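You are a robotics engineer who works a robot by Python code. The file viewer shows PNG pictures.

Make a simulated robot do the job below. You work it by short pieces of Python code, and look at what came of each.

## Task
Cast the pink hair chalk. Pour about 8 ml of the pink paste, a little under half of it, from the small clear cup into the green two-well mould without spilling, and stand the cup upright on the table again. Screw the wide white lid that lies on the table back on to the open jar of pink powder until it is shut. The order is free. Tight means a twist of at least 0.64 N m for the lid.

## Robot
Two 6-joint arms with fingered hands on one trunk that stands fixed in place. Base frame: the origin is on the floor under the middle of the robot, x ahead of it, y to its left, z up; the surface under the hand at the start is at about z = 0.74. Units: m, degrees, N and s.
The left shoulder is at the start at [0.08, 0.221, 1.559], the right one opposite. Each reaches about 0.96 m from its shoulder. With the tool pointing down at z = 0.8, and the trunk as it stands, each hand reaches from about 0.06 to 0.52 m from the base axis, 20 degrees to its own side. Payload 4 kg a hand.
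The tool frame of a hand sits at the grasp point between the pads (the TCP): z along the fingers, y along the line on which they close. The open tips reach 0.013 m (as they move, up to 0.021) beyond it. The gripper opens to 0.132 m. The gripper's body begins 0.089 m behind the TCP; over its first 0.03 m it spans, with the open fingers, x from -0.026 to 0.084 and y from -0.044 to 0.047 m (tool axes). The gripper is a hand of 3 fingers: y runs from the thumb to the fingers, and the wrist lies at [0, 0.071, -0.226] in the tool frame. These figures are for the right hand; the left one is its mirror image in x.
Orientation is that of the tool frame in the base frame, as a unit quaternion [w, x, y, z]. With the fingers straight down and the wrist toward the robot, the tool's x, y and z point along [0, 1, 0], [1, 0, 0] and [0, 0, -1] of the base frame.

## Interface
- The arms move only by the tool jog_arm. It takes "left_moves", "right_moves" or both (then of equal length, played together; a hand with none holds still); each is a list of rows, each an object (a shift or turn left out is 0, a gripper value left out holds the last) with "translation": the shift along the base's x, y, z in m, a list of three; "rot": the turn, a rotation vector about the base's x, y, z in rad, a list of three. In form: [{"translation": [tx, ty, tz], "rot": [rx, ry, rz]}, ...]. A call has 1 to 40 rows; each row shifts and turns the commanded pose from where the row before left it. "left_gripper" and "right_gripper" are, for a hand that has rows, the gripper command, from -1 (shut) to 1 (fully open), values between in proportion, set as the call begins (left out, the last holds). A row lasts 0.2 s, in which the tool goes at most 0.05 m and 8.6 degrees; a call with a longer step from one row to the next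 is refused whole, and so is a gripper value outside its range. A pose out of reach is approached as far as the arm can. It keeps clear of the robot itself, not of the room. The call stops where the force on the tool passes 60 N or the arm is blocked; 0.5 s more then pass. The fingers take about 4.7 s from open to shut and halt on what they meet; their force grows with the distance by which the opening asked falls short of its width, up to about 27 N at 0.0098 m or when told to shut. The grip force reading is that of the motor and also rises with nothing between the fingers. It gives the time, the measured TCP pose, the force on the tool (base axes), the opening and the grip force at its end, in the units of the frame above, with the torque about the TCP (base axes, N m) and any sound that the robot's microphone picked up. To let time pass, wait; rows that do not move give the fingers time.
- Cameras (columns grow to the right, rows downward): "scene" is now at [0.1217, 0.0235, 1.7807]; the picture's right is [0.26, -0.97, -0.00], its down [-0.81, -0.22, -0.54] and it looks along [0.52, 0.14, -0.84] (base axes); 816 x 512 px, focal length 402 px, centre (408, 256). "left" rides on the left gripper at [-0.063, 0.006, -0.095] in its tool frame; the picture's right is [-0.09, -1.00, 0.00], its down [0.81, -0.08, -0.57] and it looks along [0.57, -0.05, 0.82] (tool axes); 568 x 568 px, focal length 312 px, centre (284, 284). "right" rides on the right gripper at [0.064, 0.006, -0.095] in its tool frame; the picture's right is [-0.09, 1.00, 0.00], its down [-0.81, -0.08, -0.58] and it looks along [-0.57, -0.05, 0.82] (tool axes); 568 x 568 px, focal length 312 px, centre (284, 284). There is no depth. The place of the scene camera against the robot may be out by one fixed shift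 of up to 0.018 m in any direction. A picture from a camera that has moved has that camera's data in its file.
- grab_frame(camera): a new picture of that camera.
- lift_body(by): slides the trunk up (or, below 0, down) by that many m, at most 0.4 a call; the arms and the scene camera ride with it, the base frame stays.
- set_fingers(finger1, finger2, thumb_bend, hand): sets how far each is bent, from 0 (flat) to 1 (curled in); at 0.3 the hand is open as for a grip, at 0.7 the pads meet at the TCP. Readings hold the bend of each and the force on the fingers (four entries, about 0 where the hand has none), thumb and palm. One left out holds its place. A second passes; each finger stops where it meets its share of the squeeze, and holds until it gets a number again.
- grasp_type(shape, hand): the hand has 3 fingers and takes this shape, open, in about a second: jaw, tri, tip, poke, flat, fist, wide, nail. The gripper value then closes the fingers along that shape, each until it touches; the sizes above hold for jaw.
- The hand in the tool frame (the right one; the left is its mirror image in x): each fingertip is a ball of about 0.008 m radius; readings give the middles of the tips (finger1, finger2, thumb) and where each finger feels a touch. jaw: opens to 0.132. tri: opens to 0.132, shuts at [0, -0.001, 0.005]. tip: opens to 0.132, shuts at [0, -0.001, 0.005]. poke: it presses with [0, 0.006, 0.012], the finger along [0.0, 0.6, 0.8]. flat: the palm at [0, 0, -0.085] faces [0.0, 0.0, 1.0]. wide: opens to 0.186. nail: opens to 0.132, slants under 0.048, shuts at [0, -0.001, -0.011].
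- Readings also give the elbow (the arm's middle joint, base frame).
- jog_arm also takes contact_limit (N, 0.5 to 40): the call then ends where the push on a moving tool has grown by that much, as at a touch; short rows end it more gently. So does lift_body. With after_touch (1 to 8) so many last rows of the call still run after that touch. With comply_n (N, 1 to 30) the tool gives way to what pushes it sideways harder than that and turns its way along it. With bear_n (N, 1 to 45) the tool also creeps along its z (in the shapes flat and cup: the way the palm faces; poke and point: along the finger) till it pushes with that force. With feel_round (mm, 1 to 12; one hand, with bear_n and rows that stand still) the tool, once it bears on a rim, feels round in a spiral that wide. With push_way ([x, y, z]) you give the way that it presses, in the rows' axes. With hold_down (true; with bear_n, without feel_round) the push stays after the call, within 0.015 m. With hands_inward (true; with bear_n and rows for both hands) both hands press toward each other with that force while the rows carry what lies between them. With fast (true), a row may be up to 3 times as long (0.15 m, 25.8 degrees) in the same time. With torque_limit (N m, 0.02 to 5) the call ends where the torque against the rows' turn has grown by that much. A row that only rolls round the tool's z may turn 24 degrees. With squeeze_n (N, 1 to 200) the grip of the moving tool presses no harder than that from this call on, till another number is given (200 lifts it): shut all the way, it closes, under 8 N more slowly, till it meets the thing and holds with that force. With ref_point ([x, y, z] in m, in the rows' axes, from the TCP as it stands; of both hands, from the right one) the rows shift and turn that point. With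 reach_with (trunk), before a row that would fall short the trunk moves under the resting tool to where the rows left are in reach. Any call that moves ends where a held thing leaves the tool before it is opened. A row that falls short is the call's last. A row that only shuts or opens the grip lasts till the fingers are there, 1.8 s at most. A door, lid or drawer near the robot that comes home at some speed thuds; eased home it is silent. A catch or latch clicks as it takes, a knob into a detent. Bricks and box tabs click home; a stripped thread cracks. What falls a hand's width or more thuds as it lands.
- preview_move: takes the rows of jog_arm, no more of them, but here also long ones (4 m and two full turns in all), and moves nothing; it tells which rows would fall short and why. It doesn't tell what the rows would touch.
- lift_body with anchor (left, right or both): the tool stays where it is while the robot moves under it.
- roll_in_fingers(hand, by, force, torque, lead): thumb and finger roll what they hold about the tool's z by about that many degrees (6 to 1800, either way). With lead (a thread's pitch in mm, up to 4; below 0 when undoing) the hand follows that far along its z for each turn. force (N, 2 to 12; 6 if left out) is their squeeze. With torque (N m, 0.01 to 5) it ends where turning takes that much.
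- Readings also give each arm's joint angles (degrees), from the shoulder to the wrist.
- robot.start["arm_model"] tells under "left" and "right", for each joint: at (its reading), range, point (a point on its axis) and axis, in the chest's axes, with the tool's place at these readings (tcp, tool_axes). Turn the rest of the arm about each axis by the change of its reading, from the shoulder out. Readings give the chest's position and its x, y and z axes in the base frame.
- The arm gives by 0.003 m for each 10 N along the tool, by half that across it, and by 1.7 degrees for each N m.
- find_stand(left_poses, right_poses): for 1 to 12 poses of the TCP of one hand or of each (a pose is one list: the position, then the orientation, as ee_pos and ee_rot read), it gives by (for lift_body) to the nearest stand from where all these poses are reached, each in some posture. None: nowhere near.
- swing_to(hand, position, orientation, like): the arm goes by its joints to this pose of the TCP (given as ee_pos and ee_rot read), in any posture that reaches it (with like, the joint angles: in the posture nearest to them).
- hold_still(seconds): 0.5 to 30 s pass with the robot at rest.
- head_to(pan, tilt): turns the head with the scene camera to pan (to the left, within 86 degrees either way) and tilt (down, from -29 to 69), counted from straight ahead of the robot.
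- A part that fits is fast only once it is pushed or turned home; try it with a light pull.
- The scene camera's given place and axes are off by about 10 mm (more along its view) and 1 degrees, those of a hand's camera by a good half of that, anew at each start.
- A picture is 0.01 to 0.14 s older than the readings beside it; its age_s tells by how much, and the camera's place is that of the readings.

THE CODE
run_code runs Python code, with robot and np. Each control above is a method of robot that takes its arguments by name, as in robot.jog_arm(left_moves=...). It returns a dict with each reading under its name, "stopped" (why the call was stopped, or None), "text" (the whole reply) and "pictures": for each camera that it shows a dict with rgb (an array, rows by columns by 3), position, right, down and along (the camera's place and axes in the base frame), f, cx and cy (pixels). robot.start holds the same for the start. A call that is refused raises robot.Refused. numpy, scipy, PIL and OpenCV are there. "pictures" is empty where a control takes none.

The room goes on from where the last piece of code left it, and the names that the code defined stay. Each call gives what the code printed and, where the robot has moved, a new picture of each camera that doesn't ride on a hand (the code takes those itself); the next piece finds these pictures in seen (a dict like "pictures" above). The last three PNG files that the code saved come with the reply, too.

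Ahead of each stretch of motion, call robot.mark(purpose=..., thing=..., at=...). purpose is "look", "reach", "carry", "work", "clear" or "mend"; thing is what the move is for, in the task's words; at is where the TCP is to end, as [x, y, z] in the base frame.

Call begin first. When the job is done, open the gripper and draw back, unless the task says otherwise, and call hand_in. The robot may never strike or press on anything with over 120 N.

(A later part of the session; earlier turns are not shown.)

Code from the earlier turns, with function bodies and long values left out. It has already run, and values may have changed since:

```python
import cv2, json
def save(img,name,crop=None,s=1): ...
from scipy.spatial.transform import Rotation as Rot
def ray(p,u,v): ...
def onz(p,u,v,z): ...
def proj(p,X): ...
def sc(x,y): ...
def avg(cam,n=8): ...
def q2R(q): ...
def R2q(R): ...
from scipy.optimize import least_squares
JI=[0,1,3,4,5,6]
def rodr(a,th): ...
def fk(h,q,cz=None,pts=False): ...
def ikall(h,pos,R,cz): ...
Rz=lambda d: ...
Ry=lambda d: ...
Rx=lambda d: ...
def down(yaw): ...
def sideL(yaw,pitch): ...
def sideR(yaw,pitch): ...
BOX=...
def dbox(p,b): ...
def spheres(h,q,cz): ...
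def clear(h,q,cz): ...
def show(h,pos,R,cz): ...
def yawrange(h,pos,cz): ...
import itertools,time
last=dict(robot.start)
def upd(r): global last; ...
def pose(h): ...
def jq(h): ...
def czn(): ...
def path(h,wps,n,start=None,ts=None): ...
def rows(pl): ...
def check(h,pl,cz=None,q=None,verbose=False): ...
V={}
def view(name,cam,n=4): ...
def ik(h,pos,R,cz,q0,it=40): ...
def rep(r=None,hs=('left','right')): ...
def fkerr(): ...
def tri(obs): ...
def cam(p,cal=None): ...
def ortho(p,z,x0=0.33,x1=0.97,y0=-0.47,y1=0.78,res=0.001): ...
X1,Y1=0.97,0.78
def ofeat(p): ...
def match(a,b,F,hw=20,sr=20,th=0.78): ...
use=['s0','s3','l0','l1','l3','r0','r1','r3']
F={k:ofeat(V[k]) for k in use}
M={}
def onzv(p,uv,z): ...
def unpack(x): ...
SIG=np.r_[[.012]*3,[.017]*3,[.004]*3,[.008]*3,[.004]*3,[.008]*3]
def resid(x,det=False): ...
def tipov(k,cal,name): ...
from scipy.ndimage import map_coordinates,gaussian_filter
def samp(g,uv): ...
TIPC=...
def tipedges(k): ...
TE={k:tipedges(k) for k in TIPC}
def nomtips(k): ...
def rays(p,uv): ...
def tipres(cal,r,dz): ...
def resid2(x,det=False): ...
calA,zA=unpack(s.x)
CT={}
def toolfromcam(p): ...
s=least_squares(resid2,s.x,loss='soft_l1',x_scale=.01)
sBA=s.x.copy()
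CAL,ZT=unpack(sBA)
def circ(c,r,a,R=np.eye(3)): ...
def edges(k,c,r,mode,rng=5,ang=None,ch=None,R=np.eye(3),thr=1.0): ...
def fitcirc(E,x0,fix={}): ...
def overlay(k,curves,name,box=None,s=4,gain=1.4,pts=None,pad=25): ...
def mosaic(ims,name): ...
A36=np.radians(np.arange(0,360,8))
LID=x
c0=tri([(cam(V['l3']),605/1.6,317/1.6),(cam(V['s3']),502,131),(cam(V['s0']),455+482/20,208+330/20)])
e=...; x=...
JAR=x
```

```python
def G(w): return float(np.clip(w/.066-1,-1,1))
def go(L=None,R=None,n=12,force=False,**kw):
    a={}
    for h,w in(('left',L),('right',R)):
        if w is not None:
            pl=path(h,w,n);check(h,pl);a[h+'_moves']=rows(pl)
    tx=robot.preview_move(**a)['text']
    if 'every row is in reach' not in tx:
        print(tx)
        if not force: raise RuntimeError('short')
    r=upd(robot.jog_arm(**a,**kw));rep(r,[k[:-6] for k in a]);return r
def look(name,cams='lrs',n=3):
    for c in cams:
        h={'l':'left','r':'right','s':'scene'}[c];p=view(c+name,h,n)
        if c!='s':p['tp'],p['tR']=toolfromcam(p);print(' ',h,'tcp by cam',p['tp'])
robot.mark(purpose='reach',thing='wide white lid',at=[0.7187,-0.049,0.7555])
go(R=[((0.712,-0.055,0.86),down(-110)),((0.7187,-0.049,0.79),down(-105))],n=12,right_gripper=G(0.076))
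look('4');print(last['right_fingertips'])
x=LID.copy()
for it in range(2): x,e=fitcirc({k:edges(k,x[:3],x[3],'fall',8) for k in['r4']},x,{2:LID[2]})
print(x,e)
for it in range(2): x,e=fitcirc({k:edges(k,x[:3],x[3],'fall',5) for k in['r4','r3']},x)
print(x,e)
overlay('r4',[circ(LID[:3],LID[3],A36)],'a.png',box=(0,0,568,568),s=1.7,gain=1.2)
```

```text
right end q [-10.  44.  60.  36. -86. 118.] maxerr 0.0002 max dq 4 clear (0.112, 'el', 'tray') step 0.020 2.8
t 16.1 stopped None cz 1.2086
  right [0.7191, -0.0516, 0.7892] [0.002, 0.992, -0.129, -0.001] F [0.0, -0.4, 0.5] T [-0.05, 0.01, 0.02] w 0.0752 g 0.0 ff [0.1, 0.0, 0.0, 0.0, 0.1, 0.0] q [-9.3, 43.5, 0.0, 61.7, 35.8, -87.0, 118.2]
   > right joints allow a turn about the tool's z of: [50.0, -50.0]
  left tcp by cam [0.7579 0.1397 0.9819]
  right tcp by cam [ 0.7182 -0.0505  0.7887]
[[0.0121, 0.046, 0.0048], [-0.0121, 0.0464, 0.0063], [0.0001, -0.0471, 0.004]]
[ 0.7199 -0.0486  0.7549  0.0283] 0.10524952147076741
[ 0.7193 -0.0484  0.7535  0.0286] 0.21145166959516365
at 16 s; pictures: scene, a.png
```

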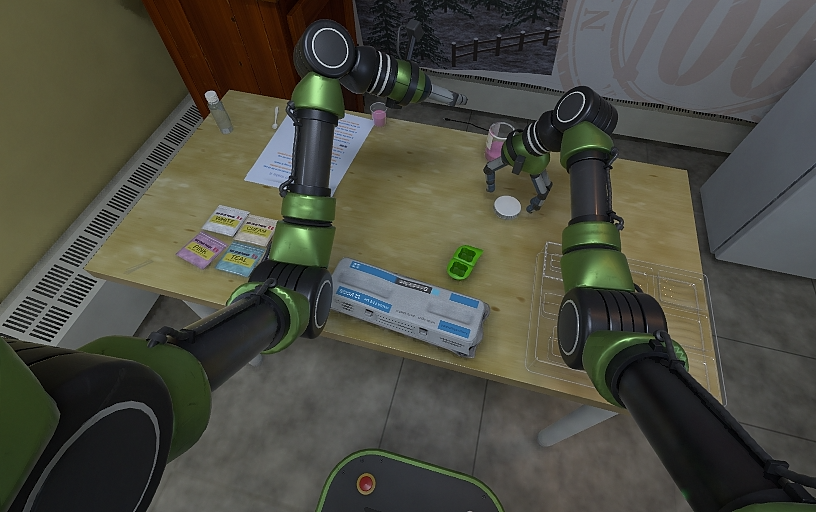

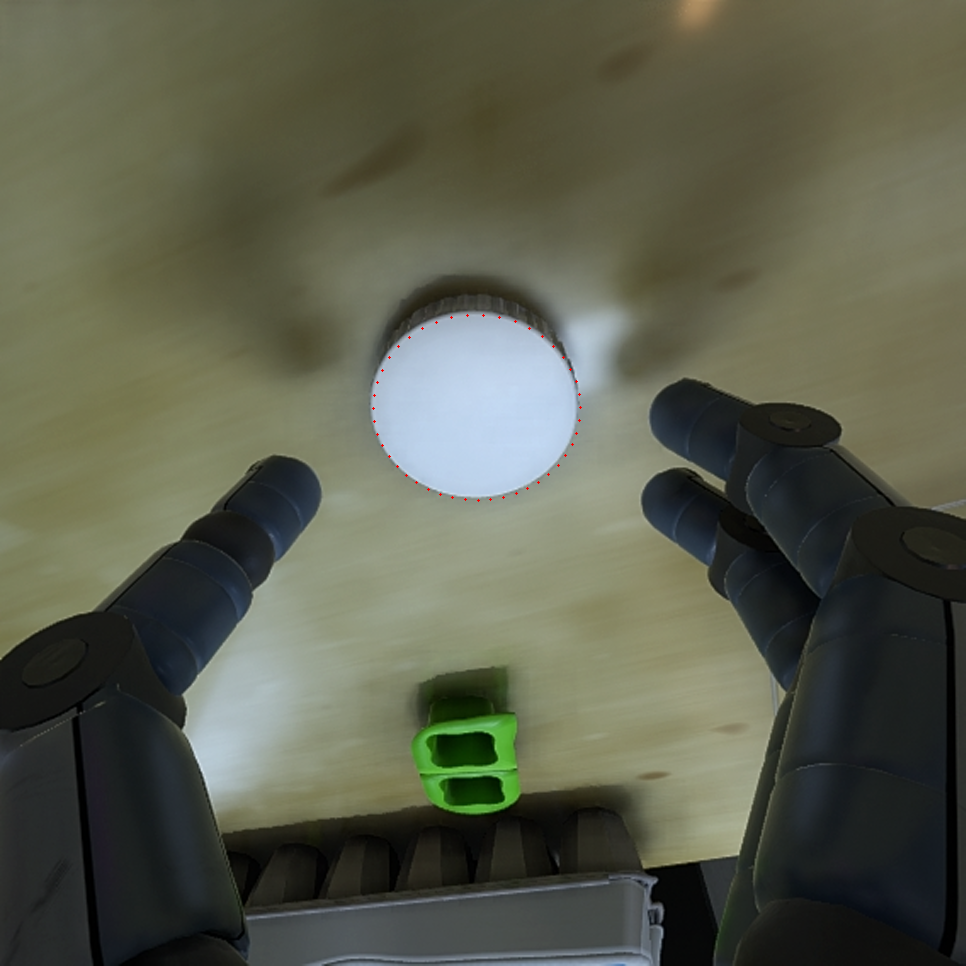

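```python
def lin(d,n,rot=(0,0,0),ease=True):
    u=np.linspace(0,1,n+1);s=0.35*u+0.65*(0.5-0.5*np.cos(np.pi*u)) if ease else u
    return [dict(translation=(np.array(d,float)*k).tolist(),rot=(np.array(rot,float)*k).tolist()) for k in np.diff(s)]
Z=lambda n:[dict(translation=[0,0,0]) for i in range(n)]
r=upd(robot.jog_arm(right_moves=lin([.0012,.0021,-.034],6),contact_limit=4));rep(r,['right'])
look('5','r')
p=V['r5'];x=np.r_[p['tp'][:2],p['tp'][2]-.001,.0286]
for it in range(3): x,e=fitcirc({'r5':edges('r5',x[:3],x[3],'fall',8)},x,{3:.0286})
print(x,e,'rel',x[:3]-p['tp'])
overlay('r5',[circ(x[:3],x[3],A36),circ(x[:3]-[0,0,.014],x[3],A36)],'a.png',box=(0,100,568,468),s=2,gain=1.2)
if np.linalg.norm(x[:2]-p['tp'][:2])<.002 and abs(x[2]-p['tp'][2])<.0025:
    r=upd(robot.jog_arm(right_moves=Z(1),right_gripper=-1,squeeze_n=14));rep(r,['right']);print(last['right_fingertips'])
    look('6','r');save(V['r6']['rgb'],'b.png',(0,100,568,468),2)
```

```text
t 18.0 stopped None cz 1.2086
  right [0.7201, -0.0479, 0.7553] [0.001, 0.992, -0.129, -0.001] F [0.4, 0.0, 0.4] T [-0.02, -0.04, 0.0] w 0.0752 g 0.1 ff [0.0, 0.1, 0.0, 0.1, 0.0, 0.0] q [-9.6, 43.2, 0.0, 56.7, 36.1, -82.4, 115.3]
   > right joints allow a turn about the tool's z of: [50.0, -40.0]
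  right tcp by cam [ 0.7194 -0.0467  0.7545]
[ 0.719  -0.0483  0.7526  0.0286] 0.19400416931693307 rel [-0.0003 -0.0016 -0.0019]
t 19.7 stopped None cz 1.2086
  right [0.72, -0.0479, 0.7551] [0.001, 0.992, -0.129, -0.001] F [0.4, 0.2, -0.1] T [-0.03, -0.02, -0.03] w 0.0509 g 13.9 ff [6.5, 6.8, 0.0, 0.0, 13.2, 0.0] q [-9.6, 43.1, 0.0, 56.7, 36.1, -82.4, 115.3]
   > left_mean force: [-0.19, 0.08, -0.09]
   > right_mean force: [0.06, -0.18, 0.04]
   > right_touch: [[0.0089, 0.0289, 0.0046], [-0.0096, 0.0286, 0.0038], [0.0001, -0.0268, 0.0033]]
   > right joints allow a turn about the tool's z of: [50.0, -40.0]
[[0.0121, 0.0339, 0.0048], [-0.0118, 0.0332, 0.0044], [0.0001, -0.0333, 0.0027]]
  right tcp by cam [ 0.7193 -0.0467  0.7543]
at 20 s; pictures: scene, a.png, b.png
```

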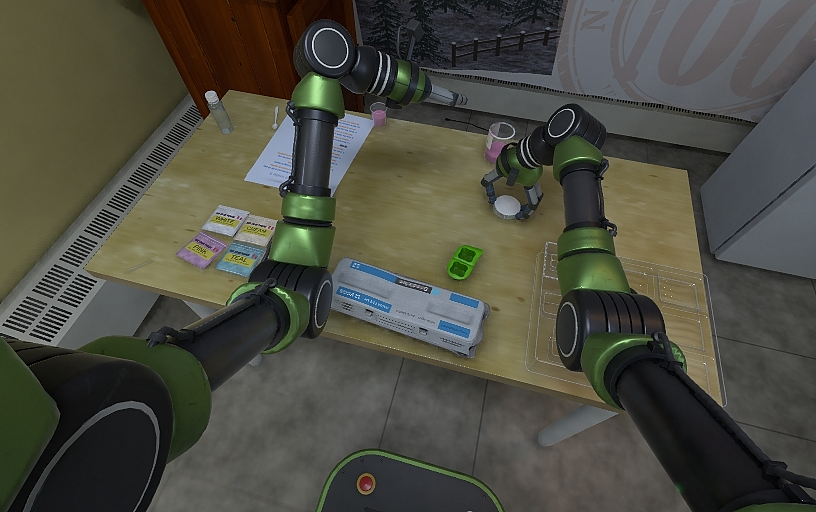

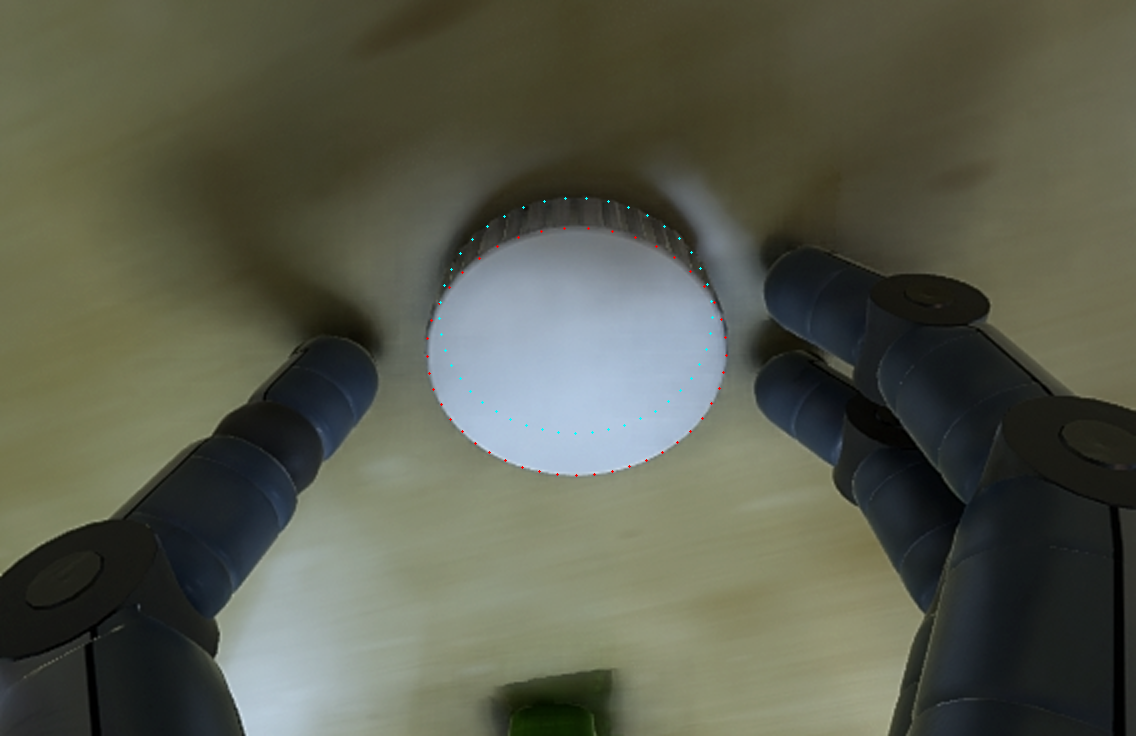

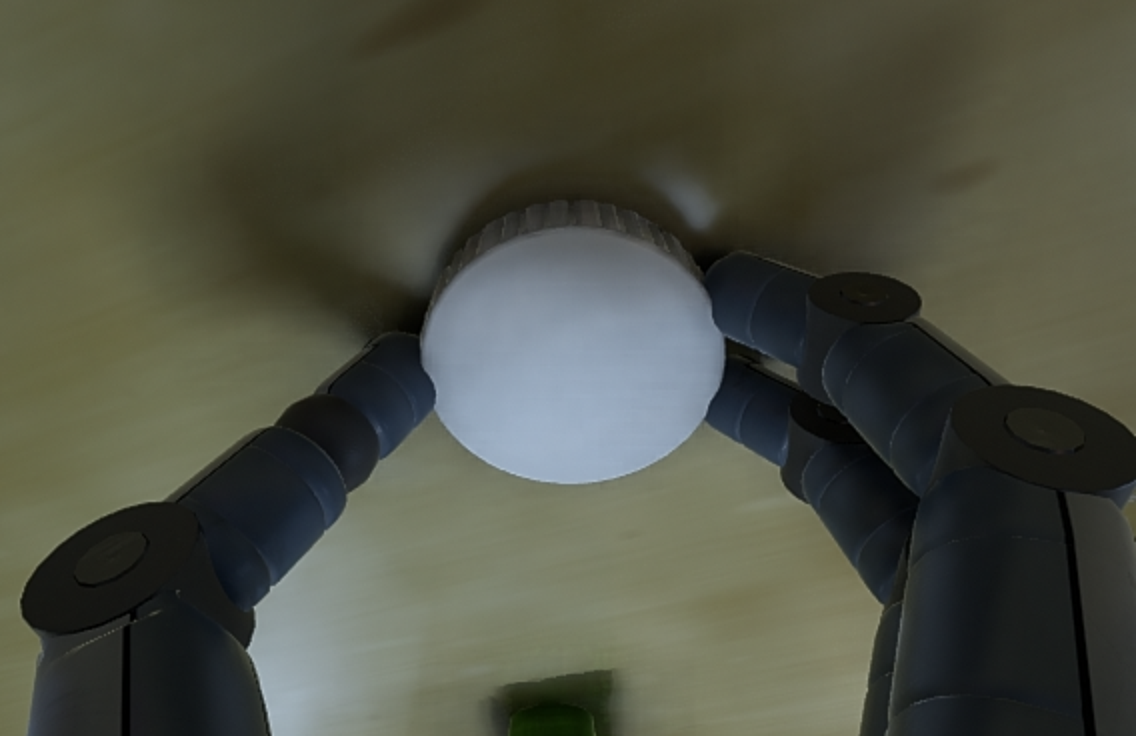

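```python
def ontool(k,u,v,x):
    p=V[k];o,d=ray(cam(p),u,v);o=p['tR'].T@(o-p['tp']);d=p['tR'].T@d;return o+d*(x-o[0])/d[0]
print('thumb knuckle w51',ontool('r6',110/2,100+557/2,.012),ontool('r6',20/2,100+605/2,.012),ontool('r6',200/2,100+525/2,.012))
print('finger knuckle w51',ontool('r6',1045/2,100+430/2,.023),ontool('r6',950/2,100+410/2,.023),'distal',ontool('r6',865/2,100+295/2,.022),ontool('r6',808/2,100+290/2,.022))
print('thumb knuckle w75',ontool('r5',65/2,100+578/2,.012),ontool('r5',155/2,100+540/2,.012))
print('finger knuckle w75',ontool('r5',1100/2,100+443/2,.023),'distal',ontool('r5',930/2,100+298/2,.022))
look('6','ls')
def boxpts(h,lo,hi,k):
    st_=V[k]['state'];p=np.array(st_[h+'_ee_pos']);R=q2R(st_[h+'_ee_rot']);return np.array([p+R@np.array(c) for c in itertools.product(*zip(lo,hi))])
mosaic([overlay('s6',[boxpts('left',(-.084,-.01,-.119),(-.06,.022,-.089),'s6'),boxpts('left',(-.063,.006,-.095),(-.063,.006,-.095),'s6')],None,s=8,pad=35),overlay('s2',[boxpts('left',(-.084,-.01,-.119),(-.06,.022,-.089),'s2')],None,s=8,pad=35)],'a.png')
save(V['l6']['rgb']*1.0,'b.png',None,1.8)
```

```text
thumb knuckle w51 [ 0.012  -0.0547 -0.0479] [ 0.012  -0.0615 -0.0541] [ 0.012  -0.0455 -0.0436]
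finger knuckle w51 [ 0.023   0.0511 -0.0482] [ 0.023   0.0437 -0.0441] distal [ 0.022   0.0454 -0.0165] [ 0.022   0.0381 -0.0137]
thumb knuckle w75 [ 0.012  -0.0585 -0.0507] [ 0.012  -0.0503 -0.0456]
finger knuckle w75 [ 0.023   0.0549 -0.0506] distal [ 0.022   0.0535 -0.0187]
  left tcp by cam [0.7579 0.1397 0.9819]
at 20 s; pictures: a.png, b.png
```

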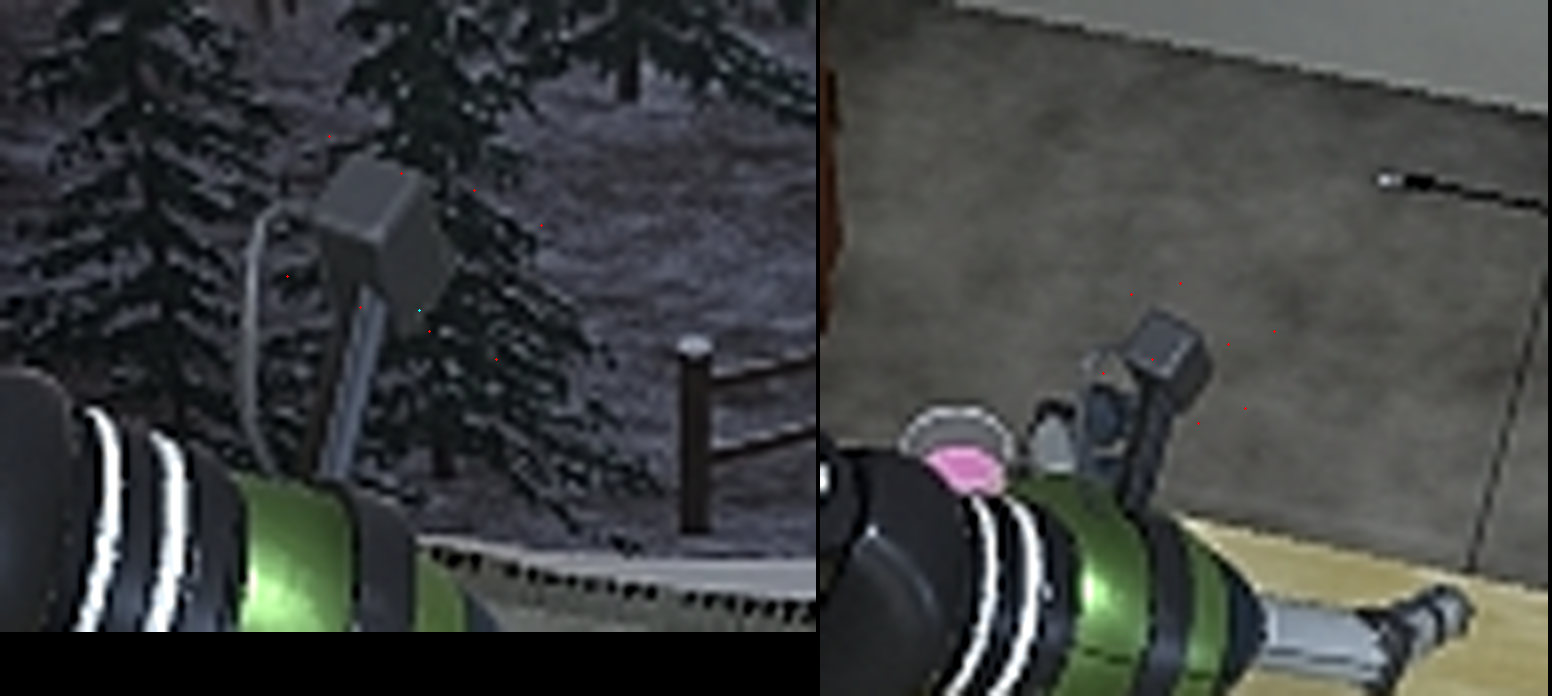

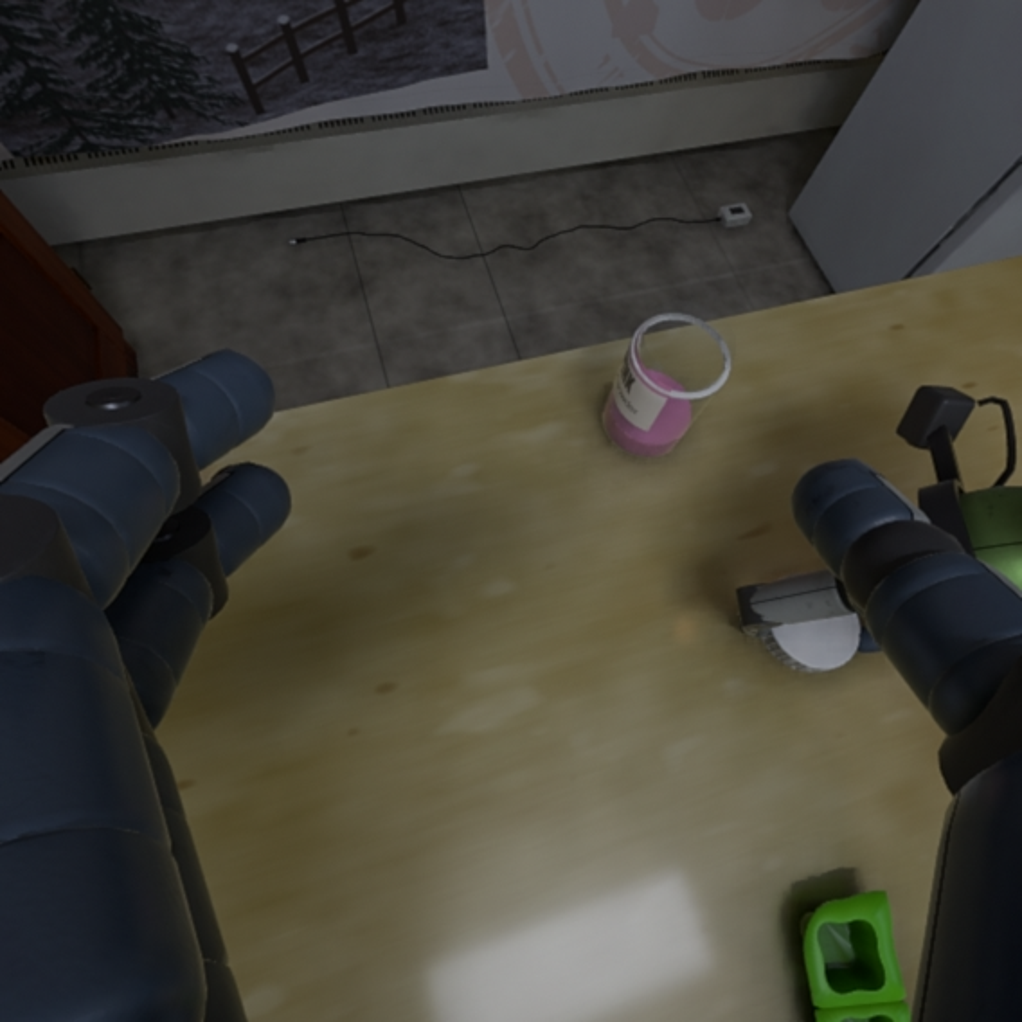

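```python
CH_P=np.array([0.004,-0.0002,1.2086])+np.array([.0035+.0013,.0015,0])
_fk=fk
def fk(h,q,cz=None,pts=False): return _fk(h,q,(cz or czn())-0.0025,pts)
fkerr()
def spheres(h,q,cz):
    p,R,PP,AX=fk(h,q,cz,True);sh,el,wr=PP[1],PP[2],PP[4];o=[]
    for t in np.linspace(0,1,8):o.append((sh+(el-sh)*t,.055,'up'))
    o.append((el,.065,'el'))
    for t in np.linspace(0,1,14):o.append((el+(wr-el)*t,.047 if t<.45 else .042,'fa'))
    o.append((wr,.052,'wr'));o.append((p+R@[0,.026,-.172],.036,'fl'));o.append((p+R@[0,0,-.115],.033,'palm'))
    return o
BOX['carton']=([.355,-.05,.74],[.485,.245,.815])
for yaw in [5,0,-5,-10]:
    print(yaw,show('left',(0.871,-0.003,0.771),sideL(yaw,10),1.2086)[:1])
for cz in [1.2086,1.23,1.25]:
    for sp in [(0.70,-0.04),(0.69,-0.02),(0.71,-0.03)]:
        print(cz,sp,yawrange('right',sp+(0.825,),cz))
        for yaw in [-55,-62,-70]: print('     ',yaw,show('left',sp+(0.771,),sideL(yaw,10),cz)[:1])
```

```text
left fk-meas [-0.0005  0.0007  0.0002] [ 0.0362 -0.2804 -0.0853]
right fk-meas [-0.0005  0.0001 -0.0017] [ 0.0488 -0.0869 -0.147 ]
5 [([-17, 40, 34, 113, -20, -21], (0.014, 'wr', 'mould'))]
0 [([-15, 40, 34, 106, -26, -15], (0.021, 'fa', 'carton'))]
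-5 [([-13, 40, 33, 102, -33, -13], (0.015, 'palm', 'table'))]
-10 [([-11, 42, 29, 101, -40, -13], (0.013, 'palm', 'table'))]
1.2086 (0.7, -0.04) [-55, -155]
      -55 [([-4, 29, 52, 82, -90, -2], (-0.012, 'fa', 'carton'))]
      -62 [([-3, 36, 40, 80, -97, -8], (0.009, 'fa', 'carton'))]
      -70 []
1.2086 (0.69, -0.02) [-55, -150]
      -55 [([-2, 27, 56, 82, -92, -1], (-0.015, 'fa', 'carton'))]
      -62 [([-1, 33, 46, 80, -99, -6], (0.002, 'fa', 'carton'))]
      -70 [([-1, 45, 24, 75, -105, -18], (0.017, 'palm', 'table'))]
1.2086 (0.71, -0.03) [-35, -155]
      -55 [([-3, 31, 49, 82, -91, -4], (-0.005, 'fa', 'carton'))]
      -62 [([-2, 39, 35, 80, -98, -11], (0.016, 'wr', 'table'))]
      -70 []
1.23 (0.7, -0.04) [-50, -155]
      -55 [([-4, 31, 46, 82, -90, -7], (0.004, 'fa', 'carton'))]
      -62 [([-3, 39, 31, 80, -96, -15], (0.016, 'palm', 'table'))]
      -70 []
1.23 (0.69, -0.02) [-50, -150]
      -55 [([-2, 28, 51, 82, -92, -5], (-0.004, 'fa', 'carton'))]
      -62 [([-1, 35, 38, 79, -98, -12], (0.013, 'palm', 'table'))]
      -70 []
1.23 (0.71, -0.03) [-40, -155]
      -55 [([-3, 33, 42, 82, -90, -9], (0.01, 'fa', 'carton'))]
      -62 [([-2, 45, 20, 79, -96, -20], (0.018, 'wr', 'table'))]
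      -70 []
1.25 (0.7, -0.04) [-30, -155]
      -55 [([-4, 33, 39, 82, -89, -12], (0.014, 'palm', 'mould'))]
      -62 []
      -70 []
1.25 (0.69, -0.02) [-25, -150]
      -55 [([-2, 30, 44, 82, -91, -10], (0.006, 'fa', 'carton'))]
      -62 [([-1, 39, 27, 78, -97, -19], (0.013, 'palm', 'table'))]
      -70 []
1.25 (0.71, -0.03) [-45, -155]
      -55 [([-3, 36, 33, 82, -90, -15], (0.017, 'palm', 'table'))]
      -62 []
      -70 []
at 20 s; pictures: none, as the robot has not moved
```

```python
robot.mark(purpose='reach',thing='open jar of pink powder',at=[0.871,-0.003,0.771])
go(L=[((0.785,0.10,0.95),sideL(-17,29)),((0.83,0.004,0.835),sideL(-8,14))],R=[((0.719,-0.056,0.805),down(-100)),((0.71,-0.17,0.86),down(-70))],n=16,left_gripper=G(0.092))
look('7')
x=JAR.copy()
for it in range(3): x,e=fitcirc({k:edges(k,x[:3],x[3],'peak',16 if k=='l7' else 3) for k in['l7','l3']},x)
print(x,e)
for it in range(3): x2,e=fitcirc({k:edges(k,x[:3],x[3],'peak',16) for k in['l7']},x,{3:.0268})
print(x2,e)
overlay('l7',[circ(x[:3],x[3],A36),circ([*x[:2],ZT],x[3]+.0017,A36)],'a.png',box=(0,0,568,568),s=1.8,gain=1.3)
save(V['r7']['rgb'],'b.png',None,1.6)
```

```text
left end q [-12.  28.  68.  66. -40.  32.] maxerr 0.0001 max dq 5 clear (0.029, 'fa', 'carton') step 0.018 2.0
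right end q [   1.   54.   53.   42. -115.   86.] maxerr 0.0193 max dq 3 clear (0.097, 'palm', 'table') step 0.015 3.4
right hand would fall short: row 14, 15, 16 (row 14: joint 5 at its end (1 is at the shoulder); short by 0.007 m and 1.0 degrees; the last pose is in reach with the trunk moved by 0.05 m; with reach_with the robot looks for a place from which the rows are in reach)
left fingertips at the last pose, as now bent (base frame): [[0.846, 0.062, 0.845], [0.84, 0.063, 0.822], [0.825, -0.055, 0.834]]
right fingertips at the last pose, as now bent (base frame): [[0.732, -0.197, 0.855], [0.709, -0.204, 0.854], [0.698, -0.138, 0.857]]
Traceback (most recent call last):
  File "code24", line 3, in <module>
    go(L=[((0.785,0.10,0.95),sideL(-17,29)),((0.83,0.004,0.835),sideL(-8,14))],R=[((0.719,-0.056,0.805),down(-100)),((0.71,-0.17,0.86),down(-70))],n=16,left_gripper=G(0.092))
    ~~^^^^^^^^^^^^^^^^^^^^^^^^^^^^^^^^^^^^^^^^^^^^^^^^^^^^^^^^^^^^^^^^^^^^^^^^^^^^^^^^^^^^^^^^^^^^^^^^^^^^^^^^^^^^^^^^^^^^^^^^^^^^^^^^^^^^^^^^^^^^^^^^^^^^^^^^^^^^^^^^^^^^^^^^
  File "code20", line 11, in go
    if not force: raise RuntimeError('short')
                  ^^^^^^^^^^^^^^^^^^^^^^^^^^^
RuntimeError: short
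at 20 s; pictures: scene
```

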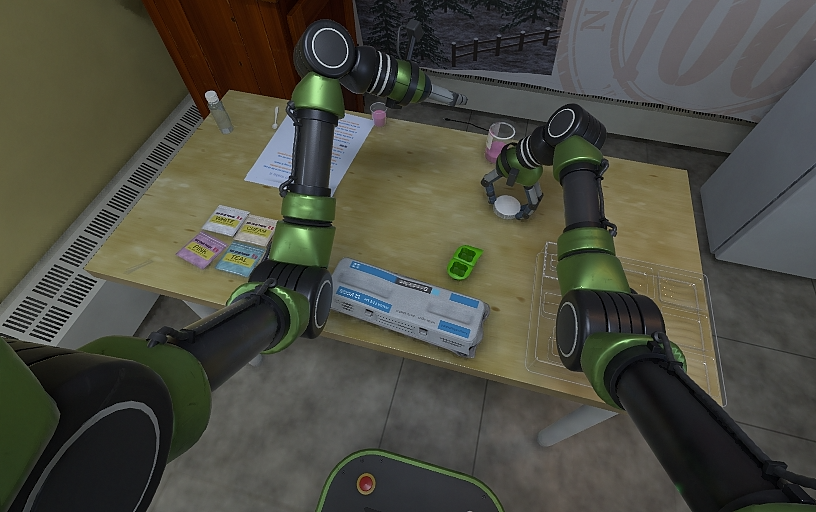

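```python
go(L=[((0.785,0.10,0.95),sideL(-17,29)),((0.83,0.004,0.835),sideL(-8,14))],R=[((0.719,-0.056,0.80),down(-101)),((0.72,-0.16,0.845),down(-90))],n=16,left_gripper=G(0.092))
look('7')
x=JAR.copy()
for it in range(3): x,e=fitcirc({k:edges(k,x[:3],x[3],'peak',16 if k=='l7' else 3) for k in['l7','l3']},x)
print(x,e)
for it in range(3): x2,e=fitcirc({k:edges(k,x[:3],x[3],'peak',16) for k in['l7']},x,{3:.0268})
print(x2,e)
overlay('l7',[circ(x[:3],x[3],A36),circ([*x[:2],ZT],x[3]+.0017,A36)],'a.png',box=(0,0,568,568),s=1.8,gain=1.3)
save(V['r7']['rgb'],'b.png',None,1.6)
```

```text
left end q [-12.  28.  68.  66. -40.  32.] maxerr 0.0001 max dq 5 clear (0.029, 'fa', 'carton') step 0.018 2.0
right end q [   1.   48.   63.   42. -106.  103.] maxerr 0.0002 max dq 2 clear (0.097, 'palm', 'table') step 0.014 1.3
t 24.2 stopped None cz 1.2094
  left [0.828, 0.0068, 0.8364] [0.613, 0.059, 0.786, -0.043] F [0.3, 0.1, -0.5] T [-0.02, -0.03, 0.0] w 0.0931 g 0.0 ff [0.0, 0.0, 0.0, 0.0, 0.0, 0.0] q [-11.9, 27.5, 0.0, 68.7, 65.7, -40.8, 31.7]
  right [0.72, -0.1592, 0.8448] [-0.001, 1.0, -0.002, 0.0] F [-0.1, 0.2, -0.8] T [0.04, 0.03, -0.01] w 0.0505 g 13.6 ff [6.5, 6.9, 0.0, 0.0, 13.4, 0.0] q [0.8, 47.6, 0.0, 63.6, 42.1, -106.3, 103.5]
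   > right_touch: [[0.009, 0.0289, 0.0049], [-0.0097, 0.0274, 0.0039], [0.0003, -0.0275, 0.0033]]
   > left joints allow a turn about the tool's z of: [270.0, -60.0]
   > right joints allow a turn about the tool's z of: [70.0, -20.0]
  left tcp by cam [0.8272 0.0066 0.8355]
  right tcp by cam [ 0.7193 -0.1578  0.8459]
[ 0.8749 -0.0031  0.8206  0.027 ] 0.3614903502909036
[ 0.8739 -0.0027  0.8214  0.0268] 0.1920862382924138
at 24 s; pictures: scene, a.png, b.png
```

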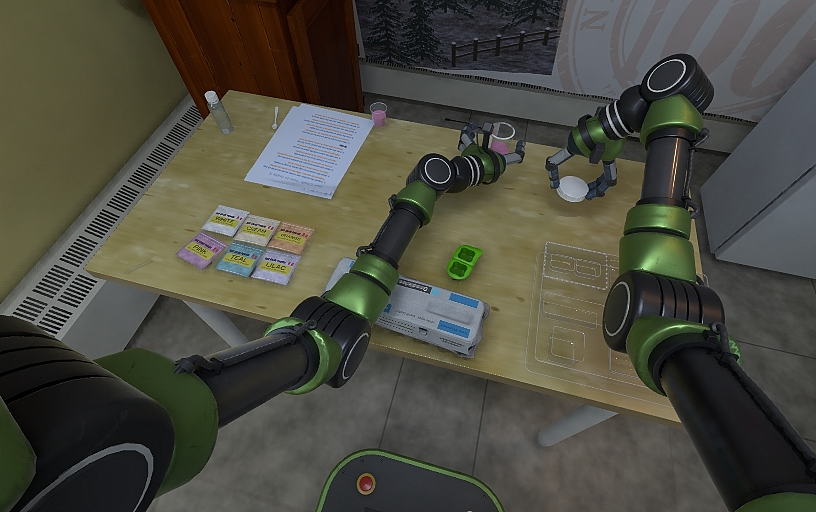

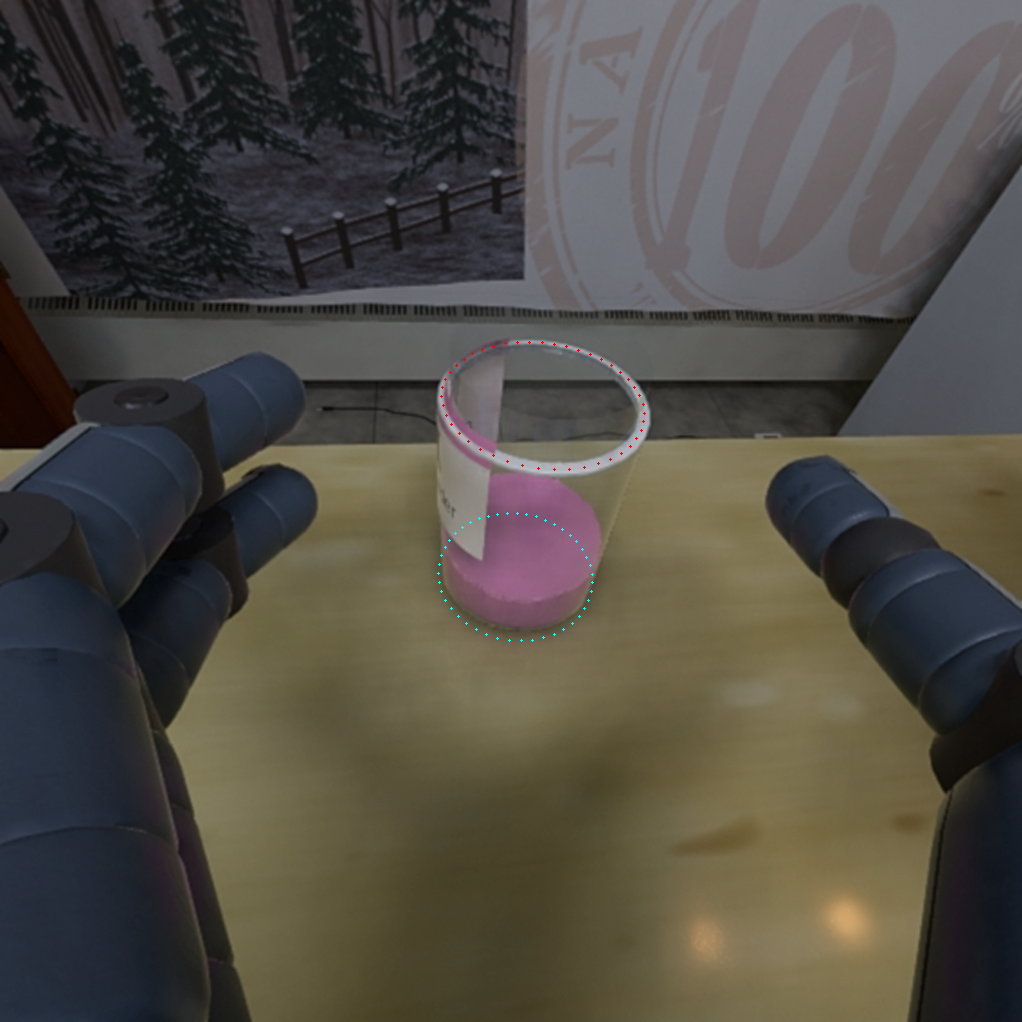

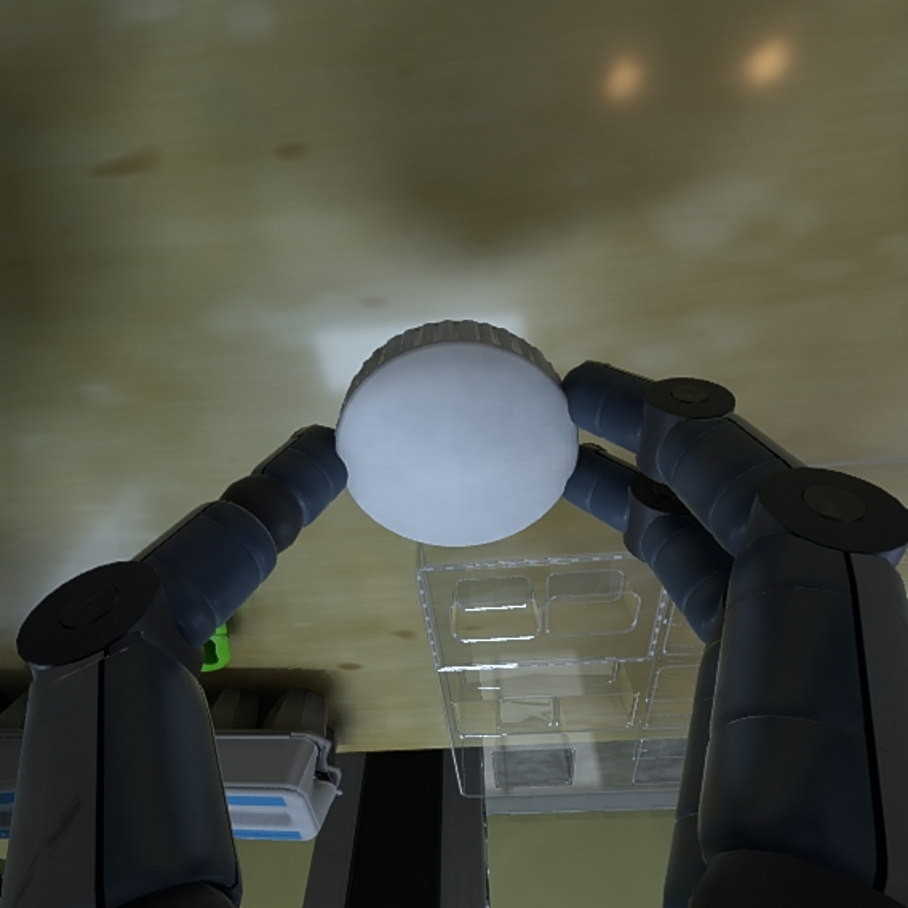

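```python
def fittilt(k,c,r,mode='fall',rng=8,ang=None,tilt=True,it=3,ch=None,thr=1.0,R0=np.eye(3)):
    p=cam(V[k]);x=np.r_[c,0,0]
    for i in range(it):
        R=Rot.from_rotvec([x[3],x[4],0]).as_matrix()@R0;E=edges(k,x[:3],r,mode,rng,ang,R=R,ch=ch,thr=thr);d=rays(p,E)
        def f(x):
            n=(Rot.from_rotvec([x[3],x[4],0]).as_matrix()@R0)[:,2];X=p['position']+d*(((x[:3]-p['position'])@n)/(d@n))[:,None]
            return np.r_[(np.linalg.norm(X-x[:3],axis=1)-r)/.0001,x[3:]/(.2 if tilt else 1e-5)]
        s=least_squares(f,x,loss='cauchy',x_scale=.001);x=s.x
    return x,np.median(np.abs(s.fun))
for k in['r4','r5','r6','r7']:
    p=V[k];x,e=fittilt(k,p['tp']+[0,0,-.001 if k!='r4' else -.035],.0286);n=Rot.from_rotvec([x[3],x[4],0]).as_matrix()[:,2]
    print(k,'tool pos',p['tR'].T@(x[:3]-p['tp']),'normal in tool deg',np.degrees(p['tR'].T@n)[:2],e)
Rj=sideL(-8,10);JP=np.array([0.8749,-0.0031,0.771])-.0045*np.r_[Rj[:2,2],0]
off=pose('left')[0]-V['l7']['tp']
go(L=[((0.858,0.0,0.805),sideL(-8,12)),(JP+off,Rj)],n=9,contact_limit=None) if False else None
go(L=[((0.858,0.0,0.805),sideL(-8,12)),(JP+off,Rj)],n=9,left_gripper=G(0.08))
look('8','ls')
p=V['l8'];x,e=fittilt('l8',[.8749,-.0031,.8206],.0268,'peak',25,tilt=False);print(x,e,'rel',x[:3]-p['tp'])
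overlay('l8',[circ(x[:3],.0268,A36),circ([*x[:2],ZT],.0285,A36)],'a.png',box=(0,0,568,568),s=1.8,gain=1.3)
```

```text
r4 tool pos [ 0.0003 -0.0024  0.0355] normal in tool deg [0.0966 0.0992] 0.3316478769623509
r5 tool pos [0.0001 0.0017 0.002 ] normal in tool deg [0.1655 0.1009] 0.6661255283504051
r6 tool pos [0.0005 0.0012 0.0003] normal in tool deg [2.2356 1.7961] 0.8854479701761799
r7 tool pos [0.0001 0.0009 0.0004] normal in tool deg [1.9591 1.4997] 0.42270841381137136
left end q [-12.  41.  31. 101. -37. -13.] maxerr 0.0001 max dq 7 clear (0.019, 'palm', 'table') step 0.012 0.6
t 27.3 stopped None cz 1.2094
  left [0.873, -0.0034, 0.771] [0.641, 0.051, 0.765, -0.044] F [-0.8, -0.8, 0.5] T [-0.02, 0.0, 0.01] w 0.0808 g 0.0 ff [0.0, 0.1, 0.0, 0.0, 0.0, 0.0] q [-12.1, 42.1, 0.0, 29.4, 102.8, -36.7, -14.6]
   > right_touch: [[0.0099, 0.0292, 0.0047], [-0.0098, 0.0278, 0.0037], [0.0005, -0.0271, 0.0032]]
   > left joints allow a turn about the tool's z of: [150.0, -10.0]
  left tcp by cam [ 0.8722 -0.0036  0.7715]
[ 0.8752 -0.0034  0.8204 -0.     -0.    ] 0.9255251090915795 rel [0.0031 0.0002 0.049 ]
at 27 s; pictures: scene, a.png
```

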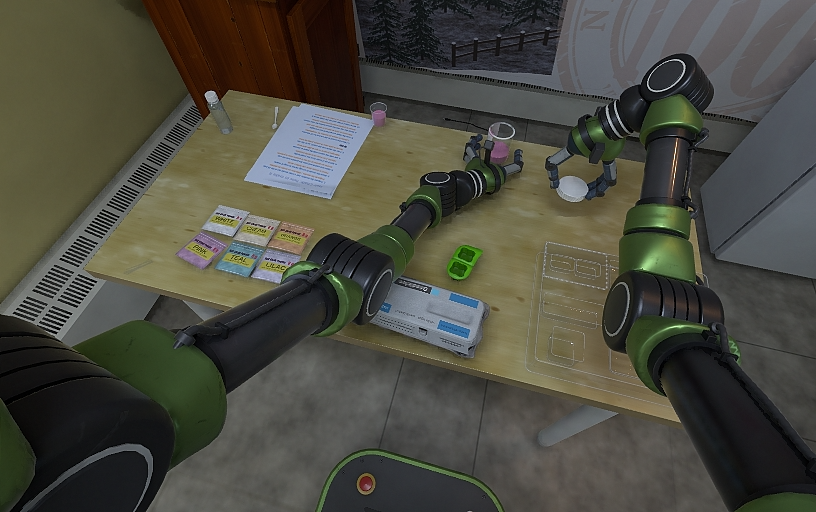

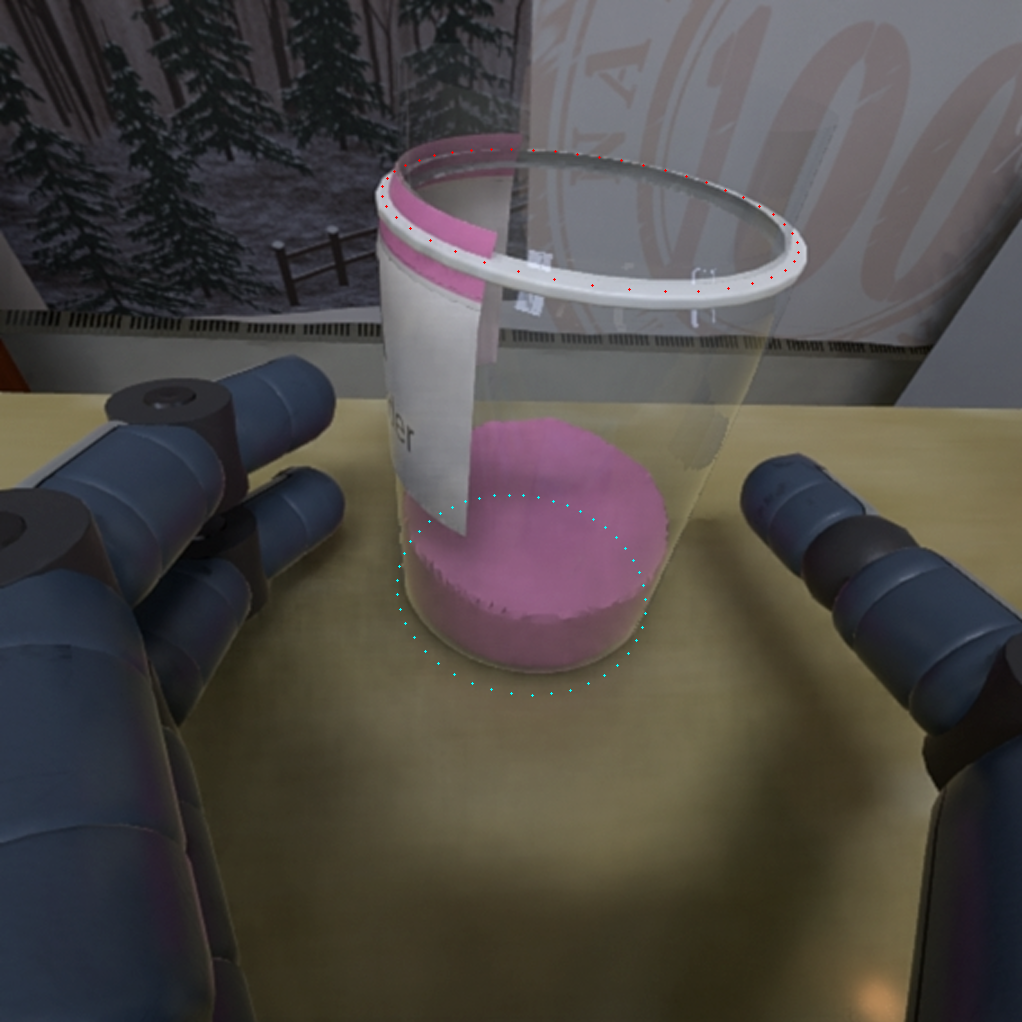

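```python
look('8','l',12)
p=V['l8'];JR=x[:3].copy()
im=p['rgb'][0:200,180:500].astype(float);im=np.clip((im-40)*2.2,0,255);save(im,'a.png',None,4)
overlay('l8',[circ(JR+[0,0,dz],.0262,np.radians(np.arange(0,360,4))) for dz in(.008,.012,.016,.02)],'b.png',box=(180,0,500,200),s=4,gain=1.6)
```

```text
left tcp by cam [ 0.8722 -0.0036  0.7715]
at 27 s; pictures: a.png, b.png
```

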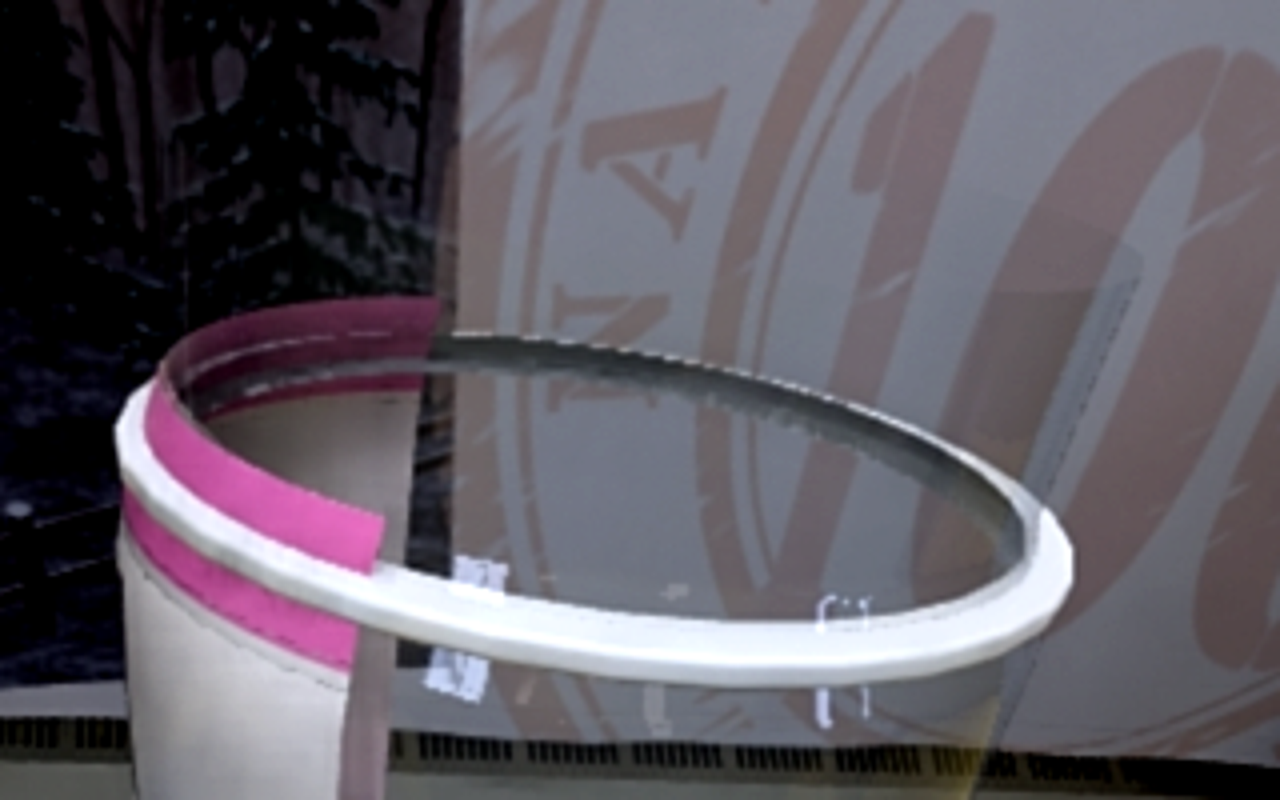

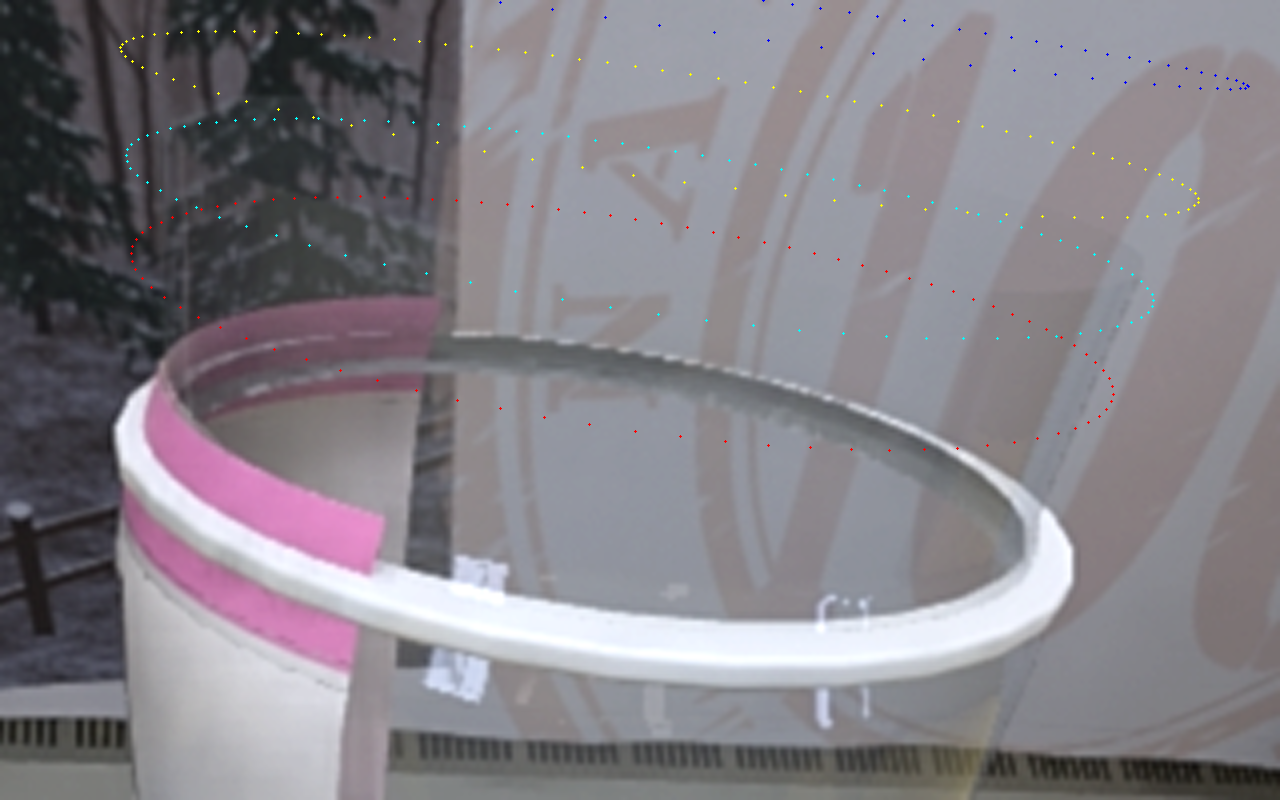

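```python
r=upd(robot.jog_arm(left_moves=Z(1),left_gripper=-1,squeeze_n=27));rep(r,['left']);print(last['left_fingertips'])
look('9','l',6)
p=V['l9'];x,e=fittilt('l9',JR,.0268,'peak',25,tilt=False);print(x,e,'rel',x[:3]-p['tp'])
overlay('l9',[circ(x[:3],.0268,A36),circ([*x[:2],ZT],.0265,A36)],'a.png',box=(0,0,568,568),s=1.8,gain=1.3)
save(np.stack([V['l8']['rgb'][...,1],V['l9']['rgb'][...,1],V['l9']['rgb'][...,1]],-1)[20:400,150:500]*1.4,'b.png',None,3)
```

```text
t 29.0 stopped None cz 1.2094
  left [0.873, -0.0035, 0.7709] [0.641, 0.051, 0.765, -0.044] F [0.2, 0.0, 0.0] T [0.05, -0.02, 0.02] w 0.0516 g 26.9 ff [12.8, 12.8, 0.1, 0.0, 26.0, 0.1] q [-12.1, 42.1, 0.0, 29.4, 102.8, -36.7, -14.6]
   > left_mean force: [0.01, 0.06, 0.14]
   > left_touch: [[-0.0121, 0.0302, 0.0054], [0.0108, 0.0294, 0.0059], [0.0001, -0.0271, 0.0035]]
   > right_mean force: [0.08, -0.03, -0.25]
   > right_touch: [[0.0088, 0.0289, 0.0054], [-0.0102, 0.0278, 0.0039], [-0.0006, -0.0269, 0.0023]]
   > left joints allow a turn about the tool's z of: [150.0, -10.0]
[[-0.0125, 0.0347, 0.0053], [0.0122, 0.0343, 0.0052], [-0.0005, -0.0337, 0.0034]]
  left tcp by cam [ 0.8722 -0.0036  0.7714]
[ 0.8745 -0.0022  0.8205 -0.     -0.    ] 1.1594943690375337 rel [0.0024 0.0014 0.0491]
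at 29 s; pictures: scene, a.png, b.png
```

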